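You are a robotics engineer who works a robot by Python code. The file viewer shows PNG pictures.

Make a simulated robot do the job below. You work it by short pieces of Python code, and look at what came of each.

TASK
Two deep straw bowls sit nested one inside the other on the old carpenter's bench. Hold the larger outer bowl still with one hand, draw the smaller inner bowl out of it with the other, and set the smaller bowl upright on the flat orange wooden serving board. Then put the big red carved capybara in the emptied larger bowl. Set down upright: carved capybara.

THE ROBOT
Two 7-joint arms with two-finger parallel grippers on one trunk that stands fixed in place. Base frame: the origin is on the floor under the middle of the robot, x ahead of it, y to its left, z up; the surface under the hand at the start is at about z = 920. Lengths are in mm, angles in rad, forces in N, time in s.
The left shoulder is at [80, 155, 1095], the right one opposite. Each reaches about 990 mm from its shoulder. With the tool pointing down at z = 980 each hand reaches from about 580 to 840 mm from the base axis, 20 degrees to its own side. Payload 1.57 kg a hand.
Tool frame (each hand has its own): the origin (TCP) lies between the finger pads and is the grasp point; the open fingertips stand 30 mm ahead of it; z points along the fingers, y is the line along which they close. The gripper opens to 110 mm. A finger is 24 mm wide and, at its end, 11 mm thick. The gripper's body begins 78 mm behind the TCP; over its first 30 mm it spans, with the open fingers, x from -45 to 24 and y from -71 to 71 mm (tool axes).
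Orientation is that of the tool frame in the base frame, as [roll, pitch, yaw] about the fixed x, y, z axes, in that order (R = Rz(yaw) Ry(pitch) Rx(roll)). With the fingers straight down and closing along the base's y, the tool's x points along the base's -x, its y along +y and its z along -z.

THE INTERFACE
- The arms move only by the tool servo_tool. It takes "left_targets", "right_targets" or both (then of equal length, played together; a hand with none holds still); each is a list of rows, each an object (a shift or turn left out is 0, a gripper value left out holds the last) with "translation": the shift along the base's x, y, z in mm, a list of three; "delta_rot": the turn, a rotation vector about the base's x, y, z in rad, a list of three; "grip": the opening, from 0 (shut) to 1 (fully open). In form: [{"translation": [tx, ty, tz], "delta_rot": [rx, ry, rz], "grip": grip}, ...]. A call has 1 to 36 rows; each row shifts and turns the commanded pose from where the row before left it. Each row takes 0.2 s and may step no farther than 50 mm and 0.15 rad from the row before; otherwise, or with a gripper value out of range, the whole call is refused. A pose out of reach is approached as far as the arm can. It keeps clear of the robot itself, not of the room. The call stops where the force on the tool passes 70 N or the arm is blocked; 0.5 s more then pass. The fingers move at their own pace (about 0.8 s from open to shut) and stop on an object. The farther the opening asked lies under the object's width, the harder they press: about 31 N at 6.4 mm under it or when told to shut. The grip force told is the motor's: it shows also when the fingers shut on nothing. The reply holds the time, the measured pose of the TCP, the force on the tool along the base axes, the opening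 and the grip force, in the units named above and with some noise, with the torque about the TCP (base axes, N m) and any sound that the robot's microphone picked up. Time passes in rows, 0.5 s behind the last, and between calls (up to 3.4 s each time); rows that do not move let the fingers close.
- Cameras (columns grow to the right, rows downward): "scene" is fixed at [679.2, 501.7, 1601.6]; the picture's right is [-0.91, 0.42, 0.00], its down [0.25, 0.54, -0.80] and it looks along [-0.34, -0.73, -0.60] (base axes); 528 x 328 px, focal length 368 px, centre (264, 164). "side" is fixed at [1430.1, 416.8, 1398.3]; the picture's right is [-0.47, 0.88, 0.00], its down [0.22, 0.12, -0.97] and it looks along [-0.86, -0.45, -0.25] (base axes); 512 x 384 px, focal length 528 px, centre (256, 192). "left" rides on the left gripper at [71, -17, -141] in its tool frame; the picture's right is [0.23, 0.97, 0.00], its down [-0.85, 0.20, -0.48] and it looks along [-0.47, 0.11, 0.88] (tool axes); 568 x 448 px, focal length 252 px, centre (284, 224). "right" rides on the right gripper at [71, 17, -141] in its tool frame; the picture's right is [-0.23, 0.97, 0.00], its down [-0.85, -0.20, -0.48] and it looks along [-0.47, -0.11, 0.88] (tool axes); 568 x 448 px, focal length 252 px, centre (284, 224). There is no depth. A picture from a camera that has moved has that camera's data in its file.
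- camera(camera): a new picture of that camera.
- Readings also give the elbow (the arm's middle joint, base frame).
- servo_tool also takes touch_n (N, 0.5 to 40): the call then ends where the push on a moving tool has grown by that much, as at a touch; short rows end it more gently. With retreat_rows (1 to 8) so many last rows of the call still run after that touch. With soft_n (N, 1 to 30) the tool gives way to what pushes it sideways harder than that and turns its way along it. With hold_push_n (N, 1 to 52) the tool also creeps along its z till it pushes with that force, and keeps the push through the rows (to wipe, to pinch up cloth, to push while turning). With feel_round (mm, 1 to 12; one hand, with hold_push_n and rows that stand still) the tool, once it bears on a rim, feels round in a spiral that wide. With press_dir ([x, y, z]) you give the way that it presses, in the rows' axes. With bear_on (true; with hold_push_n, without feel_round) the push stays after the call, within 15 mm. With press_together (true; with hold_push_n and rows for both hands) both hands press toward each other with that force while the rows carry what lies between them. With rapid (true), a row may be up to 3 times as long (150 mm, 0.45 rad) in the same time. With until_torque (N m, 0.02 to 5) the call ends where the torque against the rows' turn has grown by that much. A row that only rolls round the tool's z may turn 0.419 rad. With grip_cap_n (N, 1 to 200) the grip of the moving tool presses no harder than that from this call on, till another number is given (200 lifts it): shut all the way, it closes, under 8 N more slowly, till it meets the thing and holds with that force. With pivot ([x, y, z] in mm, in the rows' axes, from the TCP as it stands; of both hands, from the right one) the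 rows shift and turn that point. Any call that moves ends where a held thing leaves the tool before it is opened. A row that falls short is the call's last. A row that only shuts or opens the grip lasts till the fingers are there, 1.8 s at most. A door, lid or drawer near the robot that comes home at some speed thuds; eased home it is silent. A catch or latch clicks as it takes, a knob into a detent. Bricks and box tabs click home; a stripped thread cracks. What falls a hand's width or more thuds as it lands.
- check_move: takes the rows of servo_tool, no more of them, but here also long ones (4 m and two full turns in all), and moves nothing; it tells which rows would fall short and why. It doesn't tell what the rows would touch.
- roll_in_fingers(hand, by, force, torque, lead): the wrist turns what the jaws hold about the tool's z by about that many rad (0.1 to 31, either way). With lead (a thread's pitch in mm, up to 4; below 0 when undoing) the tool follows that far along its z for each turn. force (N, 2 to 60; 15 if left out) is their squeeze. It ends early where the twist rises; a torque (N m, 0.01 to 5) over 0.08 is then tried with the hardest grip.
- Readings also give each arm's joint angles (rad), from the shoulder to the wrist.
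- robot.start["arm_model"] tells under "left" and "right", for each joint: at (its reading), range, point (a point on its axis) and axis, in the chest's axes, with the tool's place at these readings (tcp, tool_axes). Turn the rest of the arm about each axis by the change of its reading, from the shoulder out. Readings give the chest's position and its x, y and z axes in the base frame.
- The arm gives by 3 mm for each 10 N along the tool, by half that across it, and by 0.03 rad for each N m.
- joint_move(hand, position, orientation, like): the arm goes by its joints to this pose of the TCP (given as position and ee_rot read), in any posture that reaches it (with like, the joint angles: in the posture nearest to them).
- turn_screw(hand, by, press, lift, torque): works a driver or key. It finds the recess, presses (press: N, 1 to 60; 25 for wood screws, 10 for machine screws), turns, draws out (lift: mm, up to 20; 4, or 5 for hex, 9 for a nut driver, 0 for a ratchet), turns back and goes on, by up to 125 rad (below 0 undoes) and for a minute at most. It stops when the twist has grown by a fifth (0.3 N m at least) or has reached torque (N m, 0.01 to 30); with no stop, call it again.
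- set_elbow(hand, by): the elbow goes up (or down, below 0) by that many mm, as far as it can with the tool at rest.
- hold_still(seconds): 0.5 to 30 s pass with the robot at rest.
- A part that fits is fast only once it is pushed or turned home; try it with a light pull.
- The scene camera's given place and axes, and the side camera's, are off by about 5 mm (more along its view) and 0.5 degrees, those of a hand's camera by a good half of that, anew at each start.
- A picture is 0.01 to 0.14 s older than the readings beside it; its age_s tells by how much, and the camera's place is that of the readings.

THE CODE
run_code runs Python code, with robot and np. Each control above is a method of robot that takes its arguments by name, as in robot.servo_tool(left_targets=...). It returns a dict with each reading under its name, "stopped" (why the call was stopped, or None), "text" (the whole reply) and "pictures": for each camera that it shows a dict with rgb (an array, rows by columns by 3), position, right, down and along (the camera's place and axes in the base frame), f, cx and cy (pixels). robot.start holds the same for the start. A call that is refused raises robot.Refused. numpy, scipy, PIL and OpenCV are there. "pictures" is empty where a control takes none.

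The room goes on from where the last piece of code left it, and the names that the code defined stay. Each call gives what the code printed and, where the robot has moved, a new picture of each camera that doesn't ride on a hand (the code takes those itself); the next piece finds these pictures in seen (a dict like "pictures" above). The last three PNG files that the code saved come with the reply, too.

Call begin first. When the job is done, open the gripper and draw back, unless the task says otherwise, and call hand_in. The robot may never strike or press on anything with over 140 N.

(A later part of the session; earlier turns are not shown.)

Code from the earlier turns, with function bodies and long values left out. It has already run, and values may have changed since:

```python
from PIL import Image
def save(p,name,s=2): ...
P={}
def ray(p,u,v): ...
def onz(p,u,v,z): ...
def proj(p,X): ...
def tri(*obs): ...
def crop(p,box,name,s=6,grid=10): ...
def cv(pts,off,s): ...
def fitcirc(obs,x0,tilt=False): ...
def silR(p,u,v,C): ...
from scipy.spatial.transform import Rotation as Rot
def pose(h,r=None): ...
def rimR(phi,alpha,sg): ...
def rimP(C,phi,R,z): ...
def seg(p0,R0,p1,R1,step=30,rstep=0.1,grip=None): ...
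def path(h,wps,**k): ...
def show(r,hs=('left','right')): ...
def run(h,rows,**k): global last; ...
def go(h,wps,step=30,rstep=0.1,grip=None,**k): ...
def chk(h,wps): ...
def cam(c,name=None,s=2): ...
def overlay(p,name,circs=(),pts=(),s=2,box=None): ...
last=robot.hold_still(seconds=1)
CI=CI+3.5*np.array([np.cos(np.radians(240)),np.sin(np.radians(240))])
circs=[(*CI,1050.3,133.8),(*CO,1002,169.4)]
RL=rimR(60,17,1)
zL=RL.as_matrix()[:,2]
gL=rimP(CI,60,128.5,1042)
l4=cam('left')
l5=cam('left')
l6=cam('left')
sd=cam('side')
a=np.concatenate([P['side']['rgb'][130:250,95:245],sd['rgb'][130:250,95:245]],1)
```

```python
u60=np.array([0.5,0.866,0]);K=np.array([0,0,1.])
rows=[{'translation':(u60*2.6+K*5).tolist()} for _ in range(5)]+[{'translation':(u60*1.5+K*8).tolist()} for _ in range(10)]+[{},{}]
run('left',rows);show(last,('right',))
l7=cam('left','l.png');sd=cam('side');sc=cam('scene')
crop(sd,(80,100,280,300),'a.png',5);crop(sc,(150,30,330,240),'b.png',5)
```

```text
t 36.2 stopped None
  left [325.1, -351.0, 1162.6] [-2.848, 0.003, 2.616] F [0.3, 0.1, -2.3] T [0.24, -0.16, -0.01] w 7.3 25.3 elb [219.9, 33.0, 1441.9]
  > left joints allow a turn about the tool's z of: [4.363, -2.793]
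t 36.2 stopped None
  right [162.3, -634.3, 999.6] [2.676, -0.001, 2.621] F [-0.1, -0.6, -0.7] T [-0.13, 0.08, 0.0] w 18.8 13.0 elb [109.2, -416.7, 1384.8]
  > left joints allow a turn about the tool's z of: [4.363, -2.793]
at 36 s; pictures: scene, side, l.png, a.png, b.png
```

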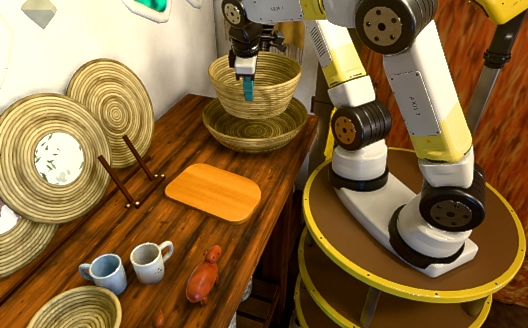

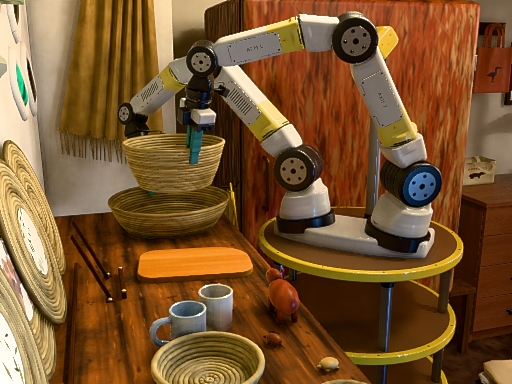

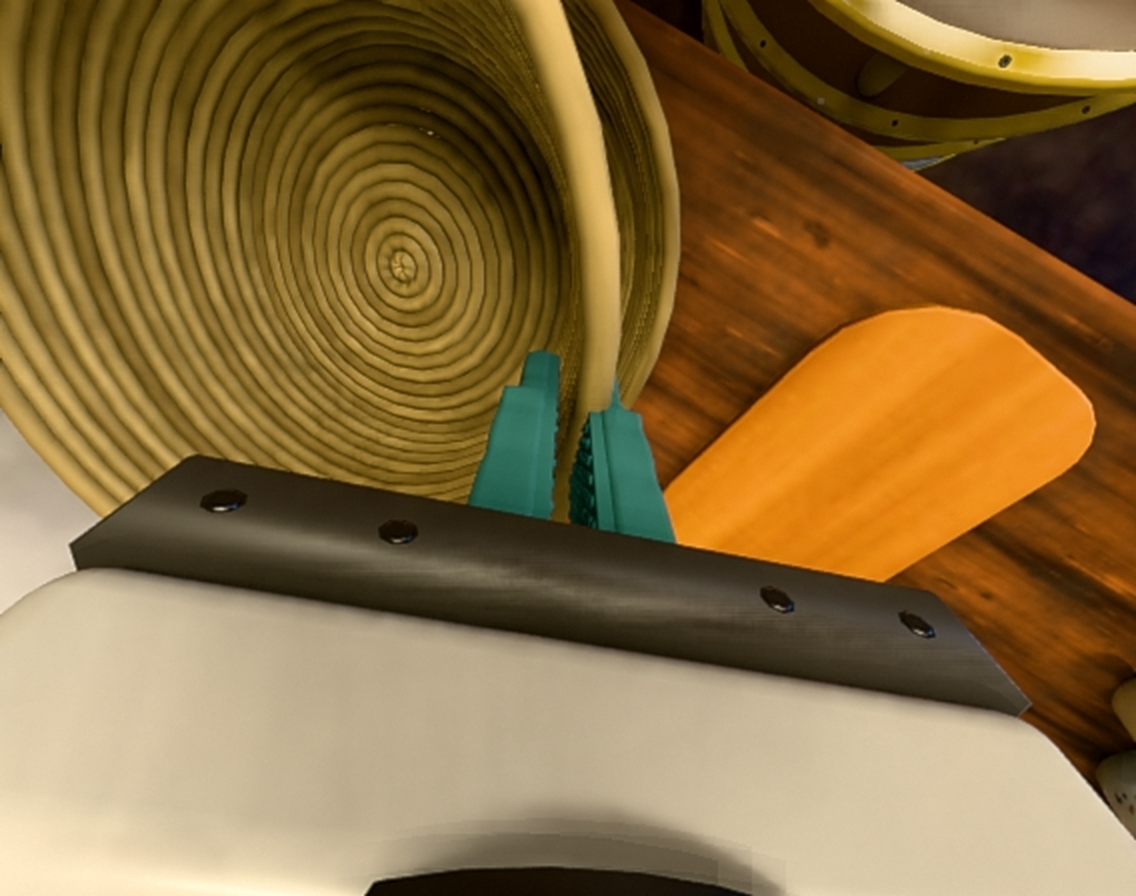

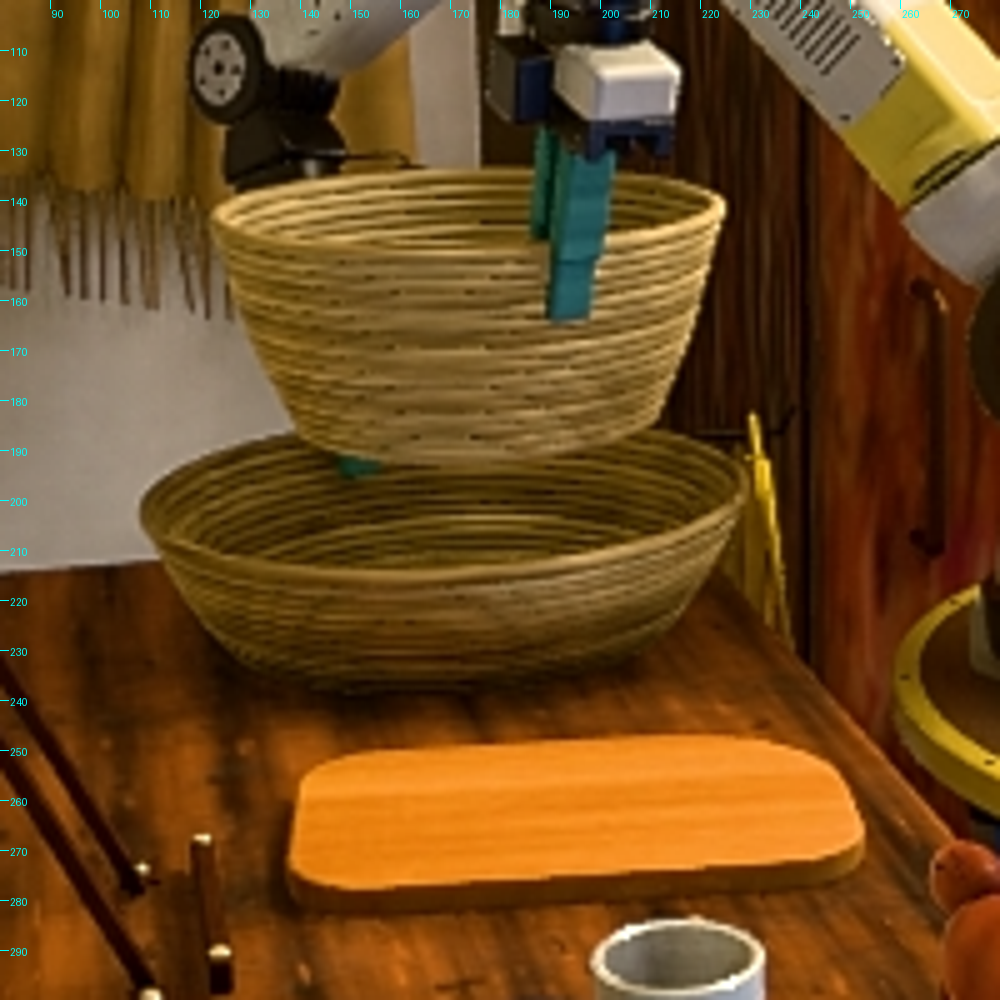

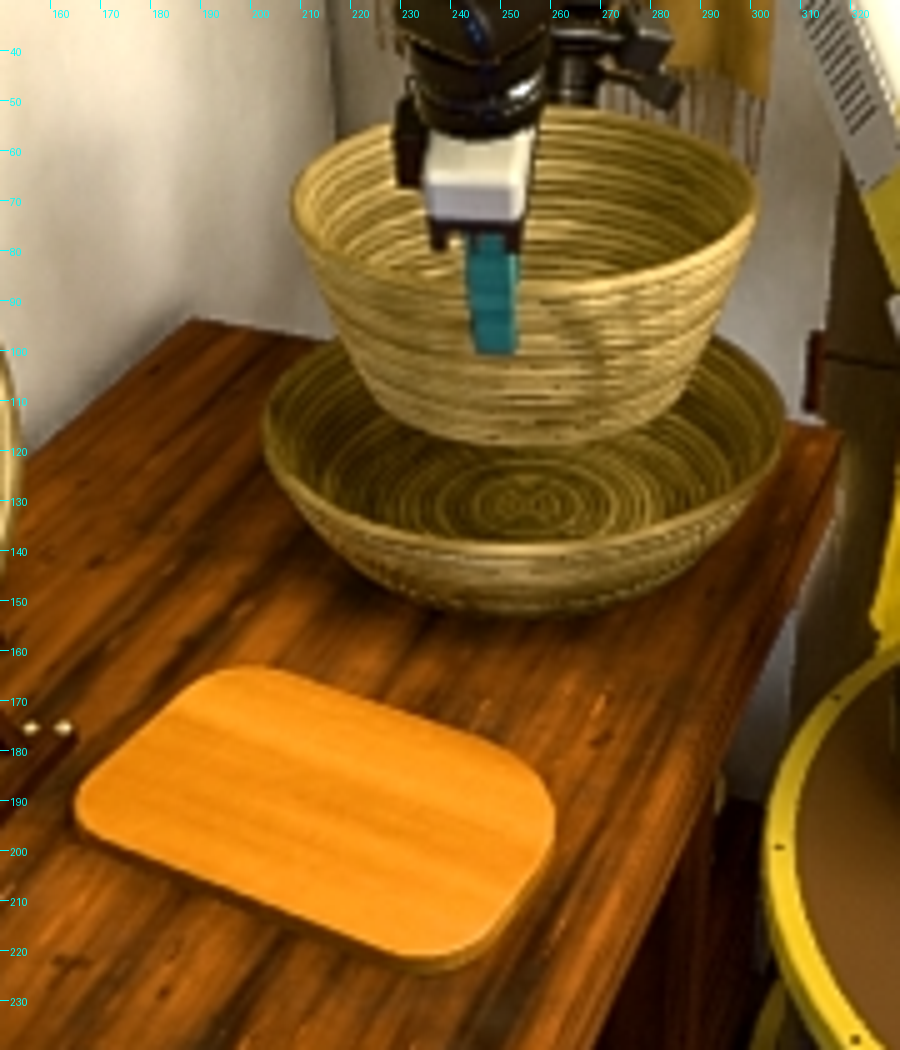

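```python
import cv2
def boardmask(p,seed):
    hsv=cv2.cvtColor(p['rgb'],cv2.COLOR_RGB2HSV).astype(int)
    v0=hsv[seed[1],seed[0]]
    m=((abs(hsv[...,0]-v0[0])<7)&(hsv[...,2]>v0[2]*0.80)&(hsv[...,1]>130)).astype(np.uint8)
    m=cv2.morphologyEx(m,cv2.MORPH_OPEN,np.ones((5,5),np.uint8))
    n,lab=cv2.connectedComponents(m); m=(lab==lab[seed[1],seed[0]]).astype(np.uint8)
    c=max(cv2.findContours(m,cv2.RETR_EXTERNAL,cv2.CHAIN_APPROX_NONE)[0],key=len)[:,0]+0.5
    return c
for z in (925,932,939):
  for nm,p,seed in (('left',P['left'],(180,85)),('scene',sc,(215,192)),('side',sd,(195,262))):
    c=boardmask(p,seed); X=np.array([onz(p,u,v,z)[:2] for u,v in c],np.float32)
    print(z,nm,np.round(np.hstack(cv2.minAreaRect(X)),1))
o=[(sd,cv([(218,215),(260,195),(340,178),(450,173),(640,178),(700,192),(720,208),(690,228),(630,240),(480,250),(380,248),(280,238)],(80,100),5)),
(sc,cv([(298,205),(325,160),(380,132),(580,110),(680,132),(740,175),(752,210),(715,252),(630,282),(540,292),(430,288),(340,258)],(150,30),5)),
(l7,np.array([(535,0),(575,110),(598,220),(603,320),(95,490),(30,430)])/2)]
fx=fitcirc(o,[262,-465,1170,134],True);print(fx)
pL,_=pose('left');print(fx[0][:3]-pL)
print('floor via ray',onz(l7,201.5,133,937+119)-pL)
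```

```text
925 left [ 470.8 -254.7  172.8  265.4   37.6]
925 scene [ 470.4 -263.4  170.6  267.8   37.4]
925 side [ 457.3 -262.9  171.4  261.7   36.9]
932 left [ 470.2 -252.3  170.   261.1   37.6]
932 scene [ 472.5 -255.5  168.9  265.    37.4]
932 side [ 471.7 -252.8  168.9  257.8   36.9]
939 left [ 469.6 -249.9  167.2  256.8   37.6]
939 scene [ 474.7 -247.6  167.1  262.3   37.4]
939 side [ 486.1 -242.8  166.4  253.9   36.9]
(array([ 254.064, -461.07 , 1168.778,  137.55 ,   -0.   ,   -0.001]), np.float64(1.0010011750983936))
[ -71.036 -110.07     6.178]
floor via ray [ -72.074 -106.49  -106.6  ]
at 36 s; pictures: none, as the robot has not moved
```

```python
CB=np.array([471.5,-253.5]); tgt=CB+[71,108.5]
go('left',[([*tgt,1163],None)],step=16)
go('left',[([*tgt,1066],None)],step=12)
l8=cam('left','l.png');sd=cam('side');sc=cam('scene')
crop(sd,(90,130,290,310),'a.png',5);crop(sc,(140,70,320,250),'b.png',5)
```

```text
t 40.6 stopped None
  left [540.4, -145.5, 1160.9] [-2.846, 0.001, 2.616] F [0.9, -0.3, -2.0] T [0.25, -0.17, -0.01] w 7.3 25.1 elb [286.7, 117.8, 1428.1]
  > left joints allow a turn about the tool's z of: [3.84, -3.316]
t 43.0 stopped None
  left [543.4, -143.7, 1067.2] [-2.848, 0.001, 2.616] F [0.0, 0.2, -2.4] T [0.27, -0.16, 0.02] w 7.3 25.6 elb [306.0, 113.1, 1416.9]
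  > left joints allow a turn about the tool's z of: [3.84, -3.665]
at 43 s; pictures: scene, side, l.png, a.png, b.png
```

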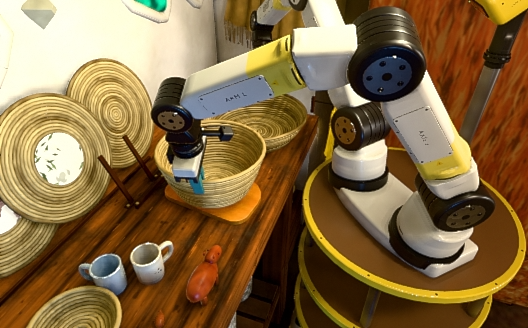

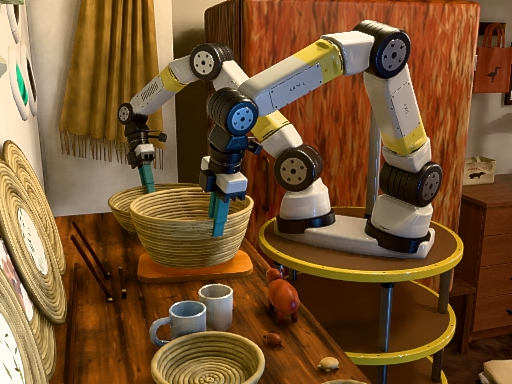

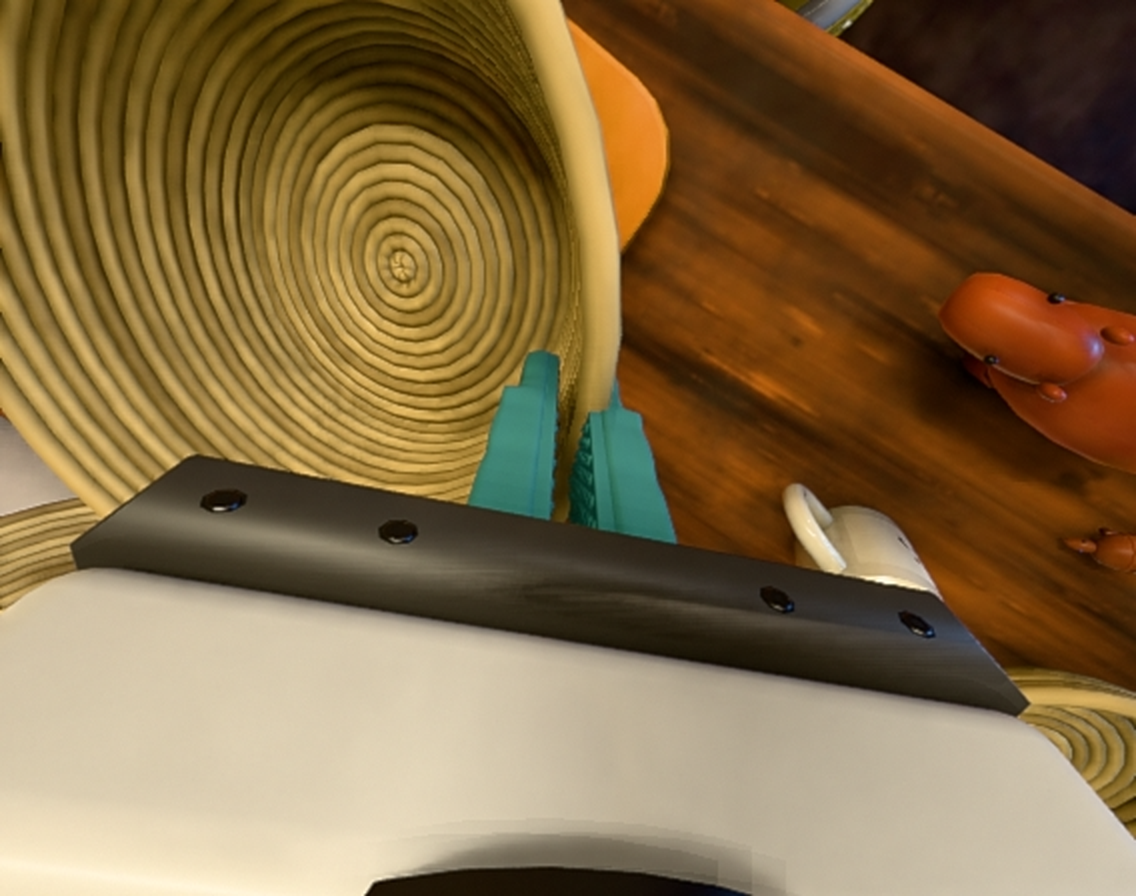

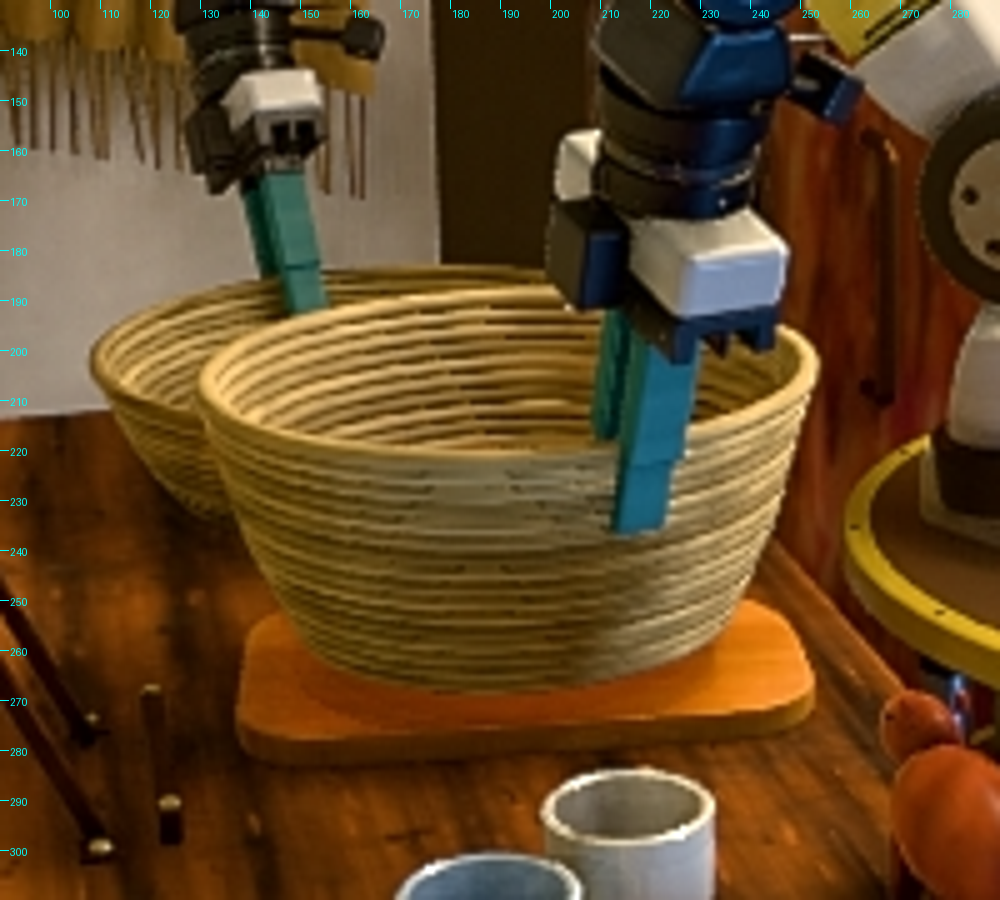

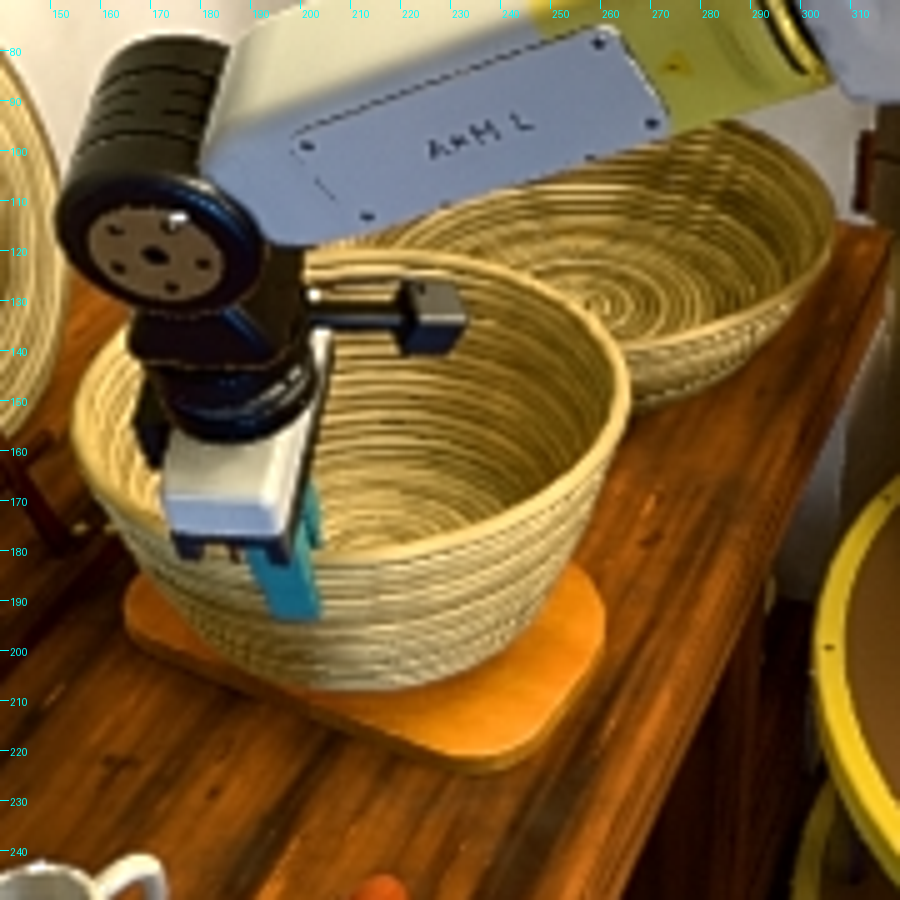

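```python
run('left',[{'translation':[-0.3,-0.4,-4]} for _ in range(3)]+[{'translation':[0,0,-1.5]} for _ in range(14)],touch_n=4)
last=robot.hold_still(seconds=0.6);show(last)
sd=cam('side');sc=cam('scene')
crop(sd,(90,130,290,310),'a.png',5);crop(sc,(140,70,320,250),'b.png',5)
```

```text
t 45.2 stopped stopped in row 8 (left hand): the force on the tool changed by as much as was asked; the commanded pose now lies on the row's line, as far along as the tool got
  left [542.3, -145.9, 1050.7] [-2.844, 0.002, 2.62] F [-0.3, 0.3, -1.7] T [0.23, -0.11, -0.03] w 7.3 25.9 elb [310.5, 113.0, 1411.7]
  > left joints allow a turn about the tool's z of: [3.84, -3.665]
  > stopped in row 8 (left hand): the force on the tool changed by as much as was asked; the commanded pose now lies on the row's line, as far along as the tool got
t 45.8 stopped None
  left [542.5, -145.8, 1050.6] [-2.844, 0.002, 2.62] F [-1.7, 1.2, 0.5] T [0.22, -0.1, -0.02] w 7.3 25.7 elb [311.6, 110.9, 1409.3]
  right [162.7, -634.2, 999.6] [2.673, -0.002, 2.624] F [0.5, -0.1, -0.2] T [-0.05, 0.01, 0.02] w 18.8 13.0 elb [106.4, -417.5, 1386.7]
at 46 s; pictures: scene, side, a.png, b.png
```

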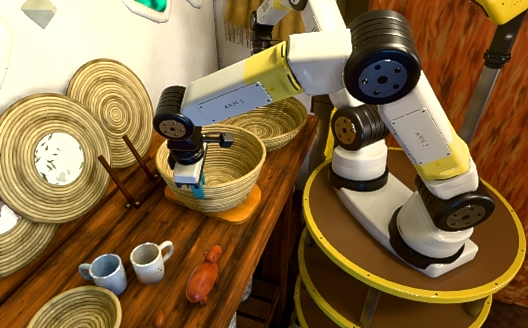

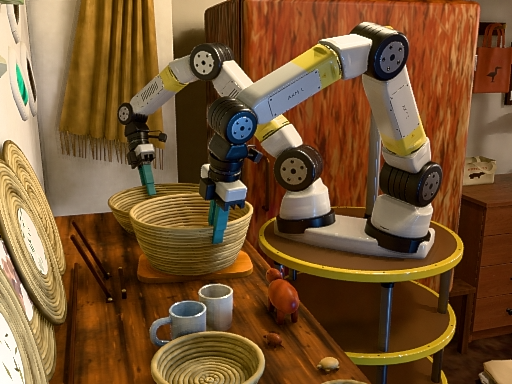

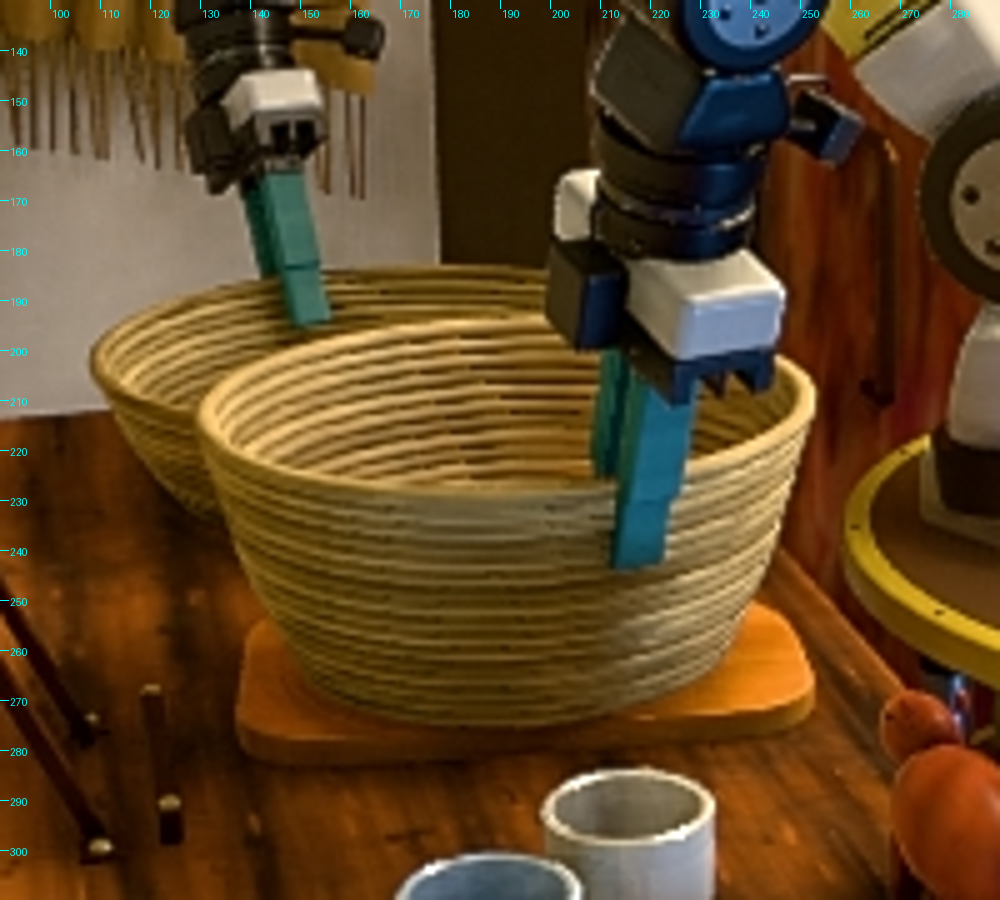

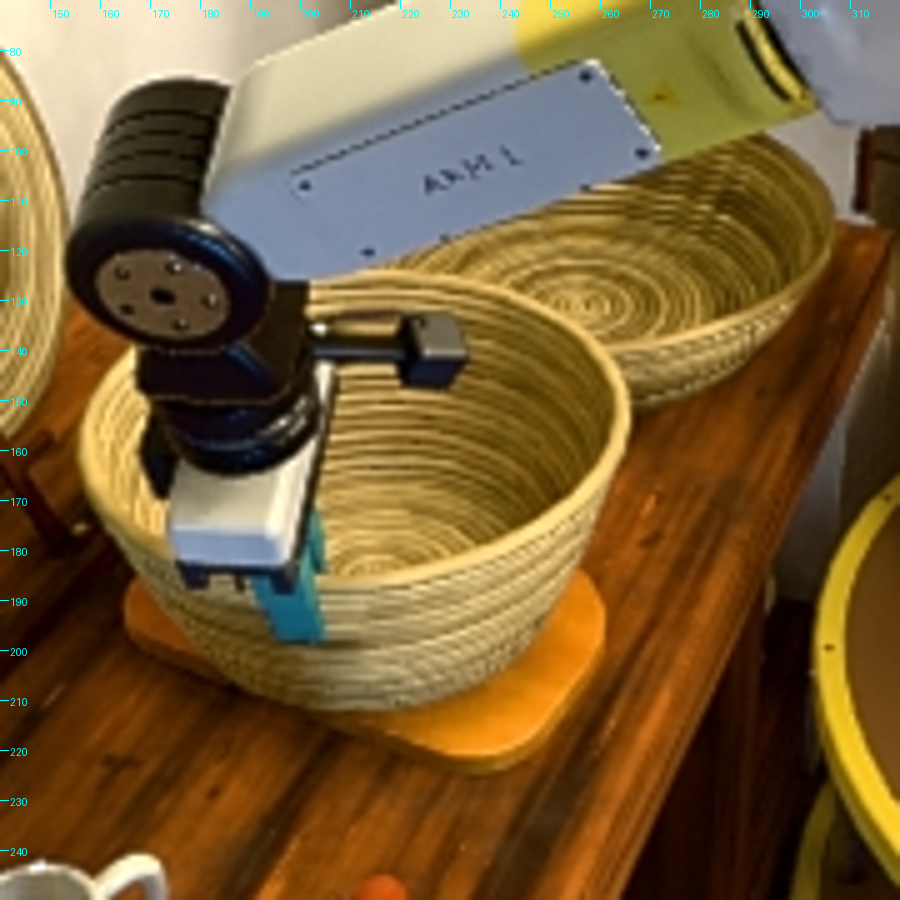

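```python
last=robot.hold_still(seconds=1.5);show(last,('left',))
run('left',[{'translation':[0,0,-0.5]},{'translation':[0,0,-0.5]}]+[{}]*6)
```

```text
t 47.3 stopped None
  left [542.5, -145.8, 1050.6] [-2.844, 0.002, 2.62] F [-0.6, 0.5, -0.4] T [0.23, -0.06, -0.04] w 7.3 25.3 elb [311.6, 110.9, 1409.3]
t 49.0 stopped None
  left [543.1, -145.4, 1050.2] [-2.838, -0.001, 2.619] F [-0.4, -0.2, 2.3] T [0.1, 0.03, -0.01] w 7.3 25.9 elb [311.4, 112.8, 1409.2]
  > left joints allow a turn about the tool's z of: [3.84, -3.665]
at 49 s; pictures: scene, side
```

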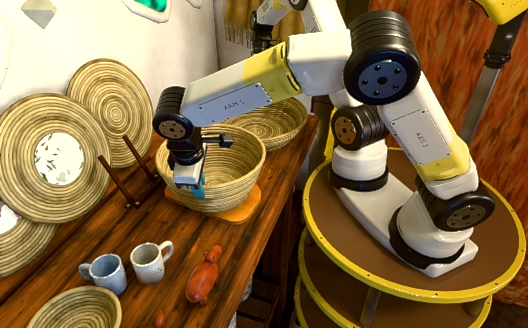

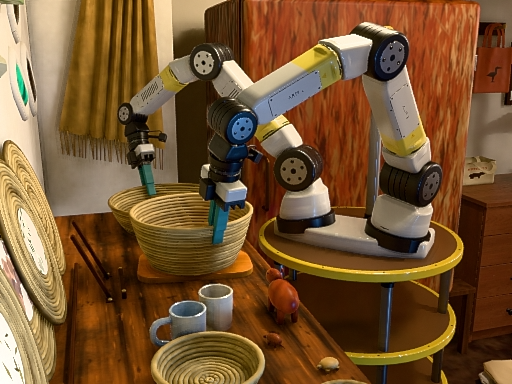

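```python
run('left',[{'grip':0.12},{'grip':0.18},{'grip':0.26},{'grip':0.36},{},{},{}])
l9=cam('left','l.png')
p,R=pose('left');z=R.as_matrix()[:,2]
go('left',[(p-z*60,None)],step=10)
go('left',[(p-z*130,None)],step=20)
sd=cam('side');sc=cam('scene');l10=cam('left','l2.png')
crop(sd,(90,130,290,310),'a.png',5)
```

```text
t 51.2 stopped None
  left [543.1, -145.5, 1050.4] [-2.841, -0.003, 2.619] F [-1.3, 0.2, -0.5] T [-0.03, 0.0, 0.01] w 39.1 0.1 elb [311.4, 112.8, 1409.2]
  > left joints allow a turn about the tool's z of: [3.84, -3.665]
t 53.1 stopped None
  left [552.1, -130.1, 1108.6] [-2.85, 0.004, 2.618] F [0.0, 0.2, -0.5] T [-0.03, 0.03, -0.01] w 39.1 0.0 elb [296.7, 120.5, 1424.9]
  > left joints allow a turn about the tool's z of: [3.84, -3.316]
t 54.3 stopped None
  left [561.7, -112.1, 1173.8] [-2.85, 0.004, 2.618] F [-1.0, -0.5, 0.0] T [-0.02, -0.02, -0.01] w 39.1 0.0 elb [293.9, 126.8, 1428.4]
  > left joints allow a turn about the tool's z of: [3.665, -3.316]
at 54 s; pictures: scene, side, l.png, l2.png, a.png
```

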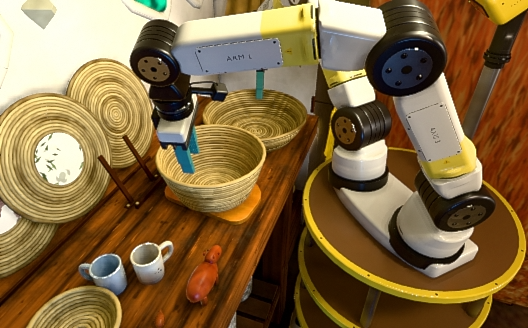

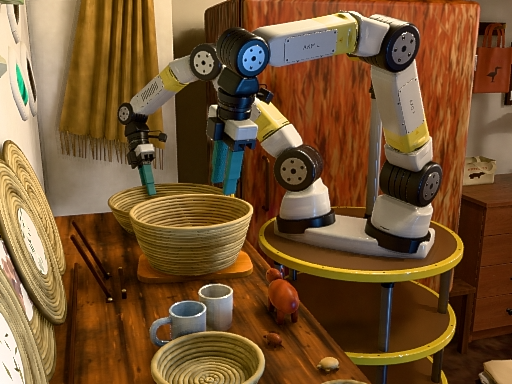

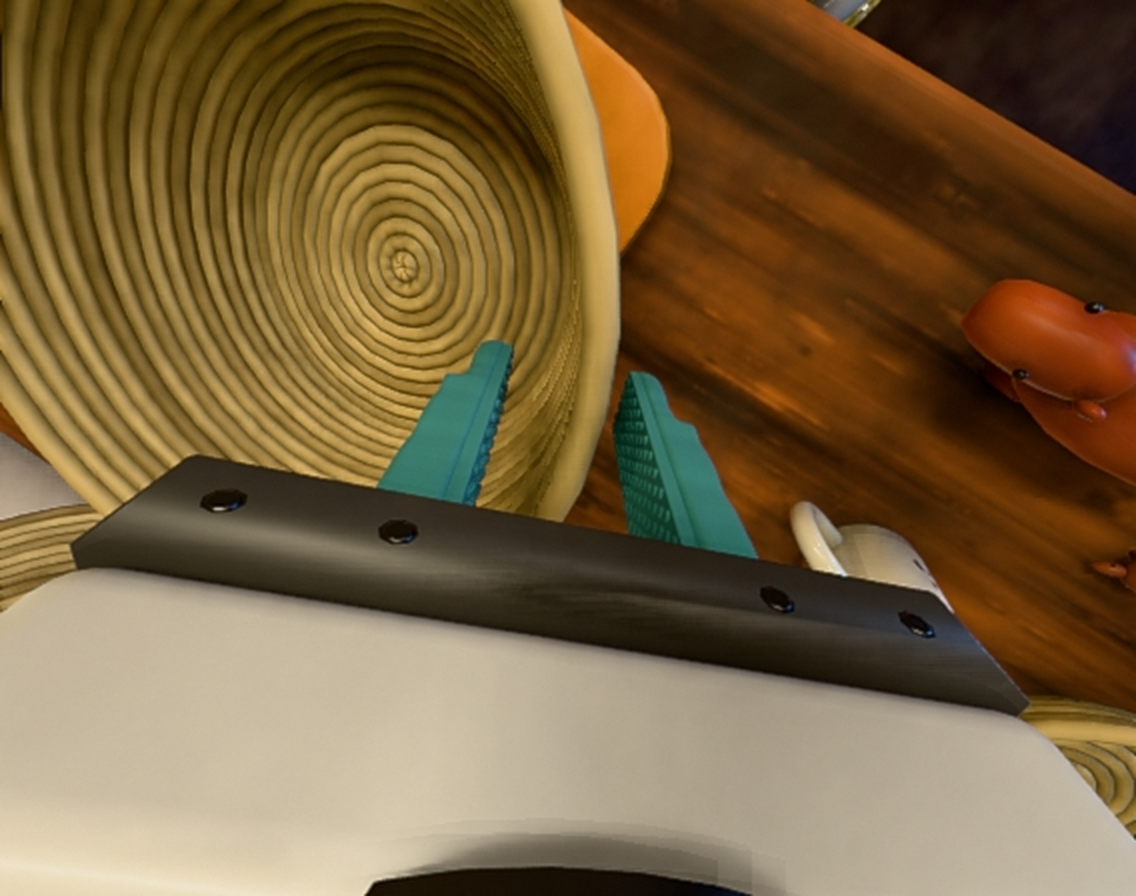

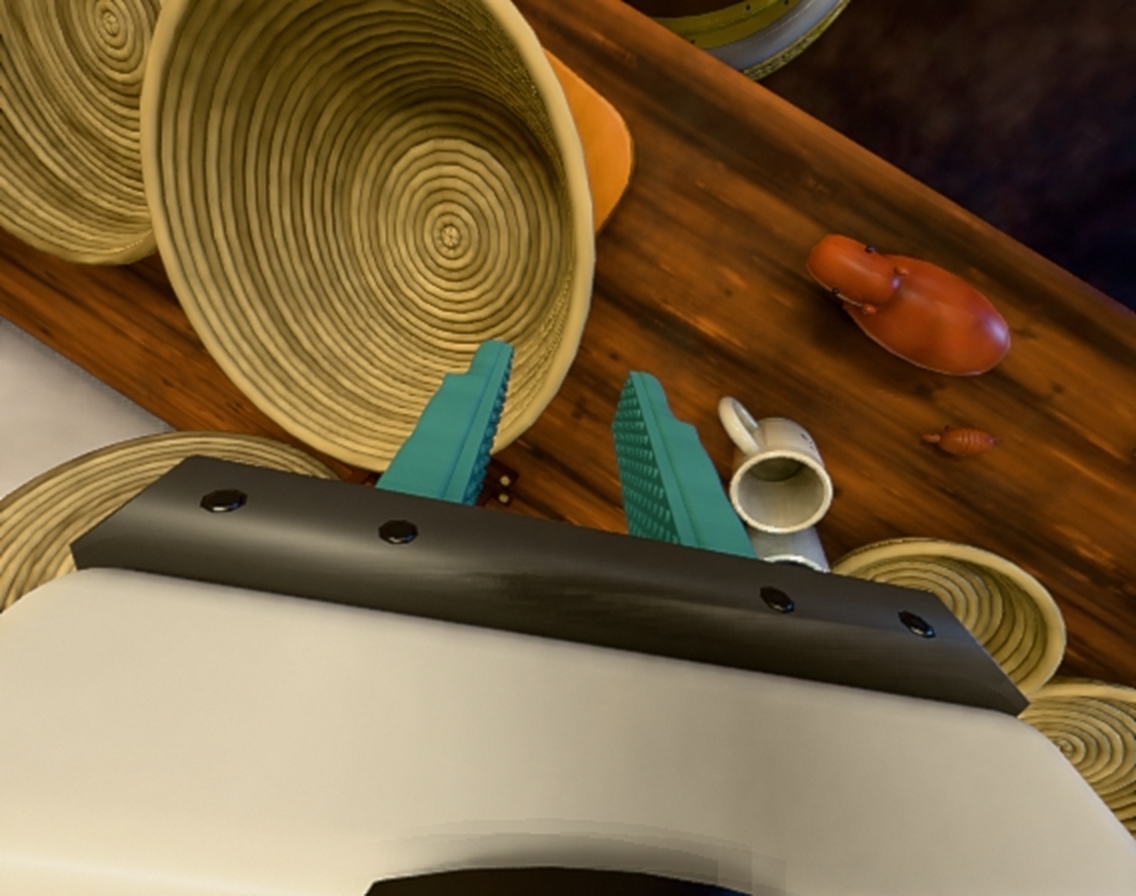

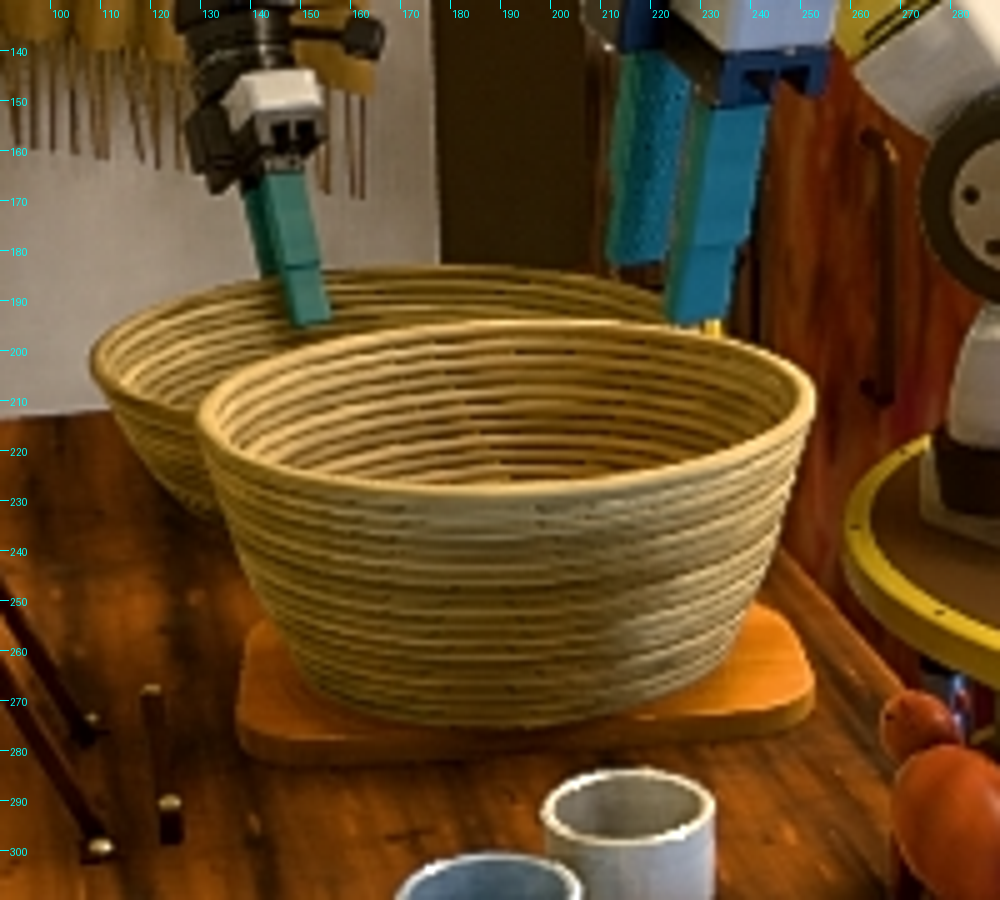

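```python
run('right',[{'grip':0.22},{'grip':0.28},{'grip':0.36},{},{},{}])
p,R=pose('right');z=R.as_matrix()[:,2]
go('right',[(p-z*60,None)],step=10)
go('right',[([110,-660,1190],rimR(240,15,-1))],step=20)
r6=cam('right','r.png')
def downR(yaw_deg): return Rot.from_euler('z',yaw_deg,degrees=True)*Rot.from_euler('xyz',[np.pi,0,np.pi])
go('left',[([600,20,1160],downR(0))],step=20,rstep=0.08,grip=1.0)
l11=cam('left','l.png')
```

```text
t 56.6 stopped None
  right [162.8, -634.3, 999.9] [2.674, -0.001, 2.622] F [0.1, -0.3, 0.5] T [0.0, 0.02, 0.0] w 39.6 0.1 elb [107.7, -420.5, 1386.7]
  > right joints allow a turn about the tool's z of: [4.712, -2.443]
t 58.6 stopped None
  right [150.2, -658.4, 1054.5] [2.674, -0.001, 2.622] F [-0.1, 0.3, 0.3] T [-0.03, 0.03, 0.01] w 39.6 0.1 elb [97.7, -420.2, 1387.8]
  > right joints allow a turn about the tool's z of: [4.712, -2.094]
t 60.6 stopped None
  right [109.1, -660.0, 1188.5] [2.877, 0.002, 2.62] F [-0.2, -0.4, -0.4] T [0.05, 0.01, -0.02] w 39.6 0.0 elb [93.5, -361.7, 1429.7]
  > right joints allow a turn about the tool's z of: [4.538, -1.92]
t 62.6 stopped None
  left [600.6, 18.6, 1160.6] [3.14, -0.001, 3.137] F [-0.8, 0.5, 0.4] T [0.03, 0.01, 0.0] w 110.1 0.0 elb [271.9, 143.4, 1437.3]
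  > left joints allow a turn about the tool's z of: [3.665, -3.491]
at 63 s; pictures: scene, side, r.png, l.png
```

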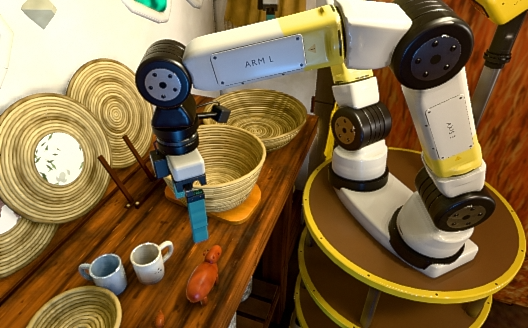

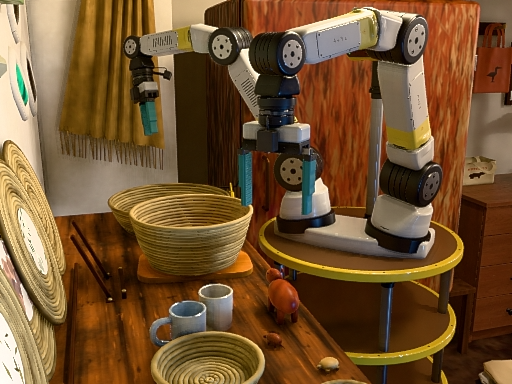

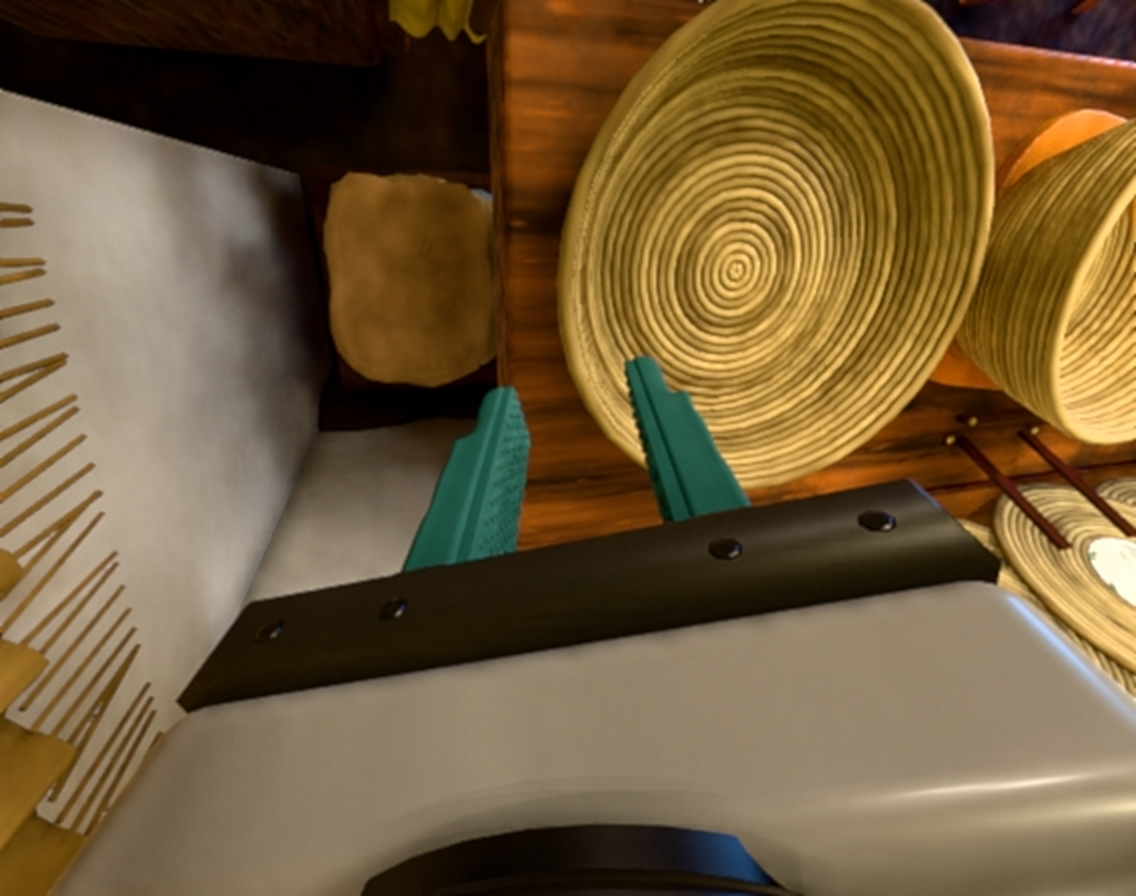

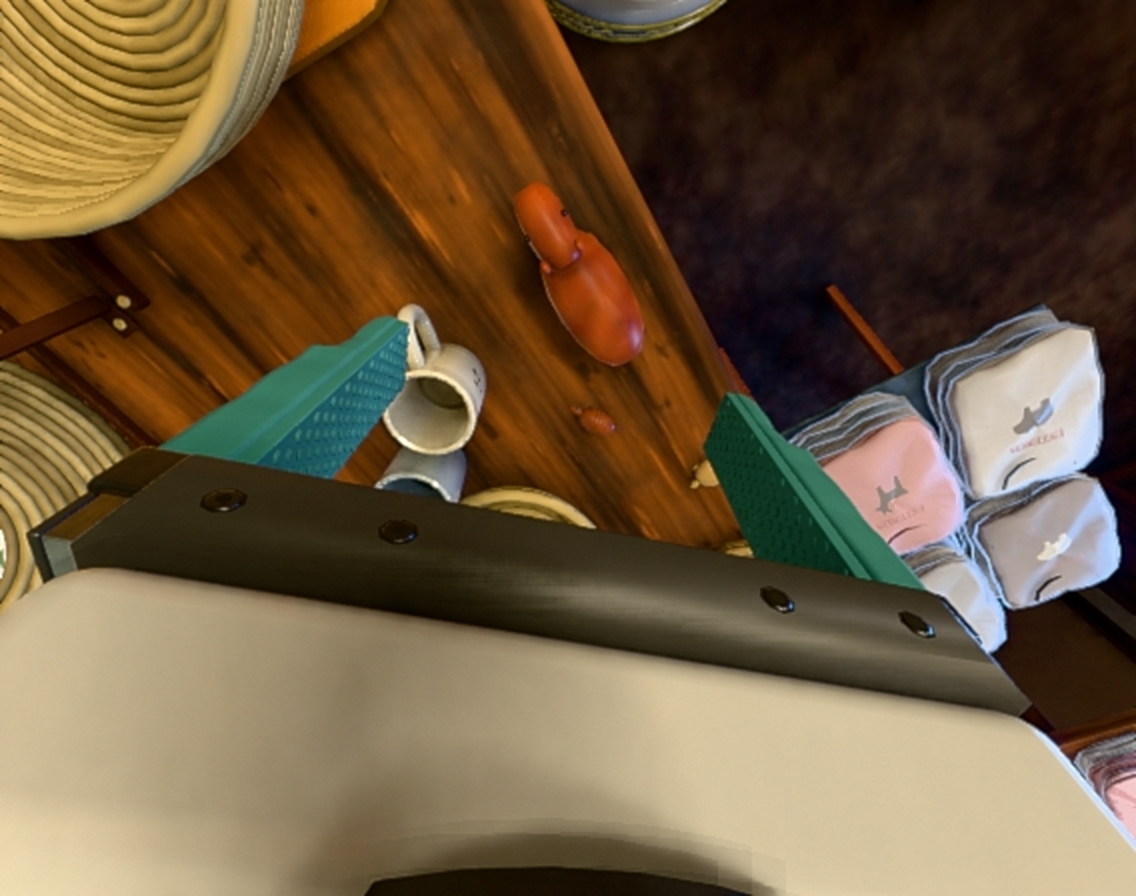

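```python
crop(l11,(240,80,340,200),'a.png',8);crop(l10,(390,100,520,200),'b.png',8)
a=Image.fromarray(P['side']['rgb']).crop((255,260,315,330)).resize((720,840),Image.BICUBIC)
b=Image.fromarray(P['scene']['rgb']).crop((175,240,235,310)).resize((720,840),Image.BICUBIC)
c=Image.new('RGB',(1440,840));c.paste(a,(0,0));c.paste(b,(720,0));c.save('c.png')
```

```text
at 63 s; pictures: a.png, b.png, c.png
```

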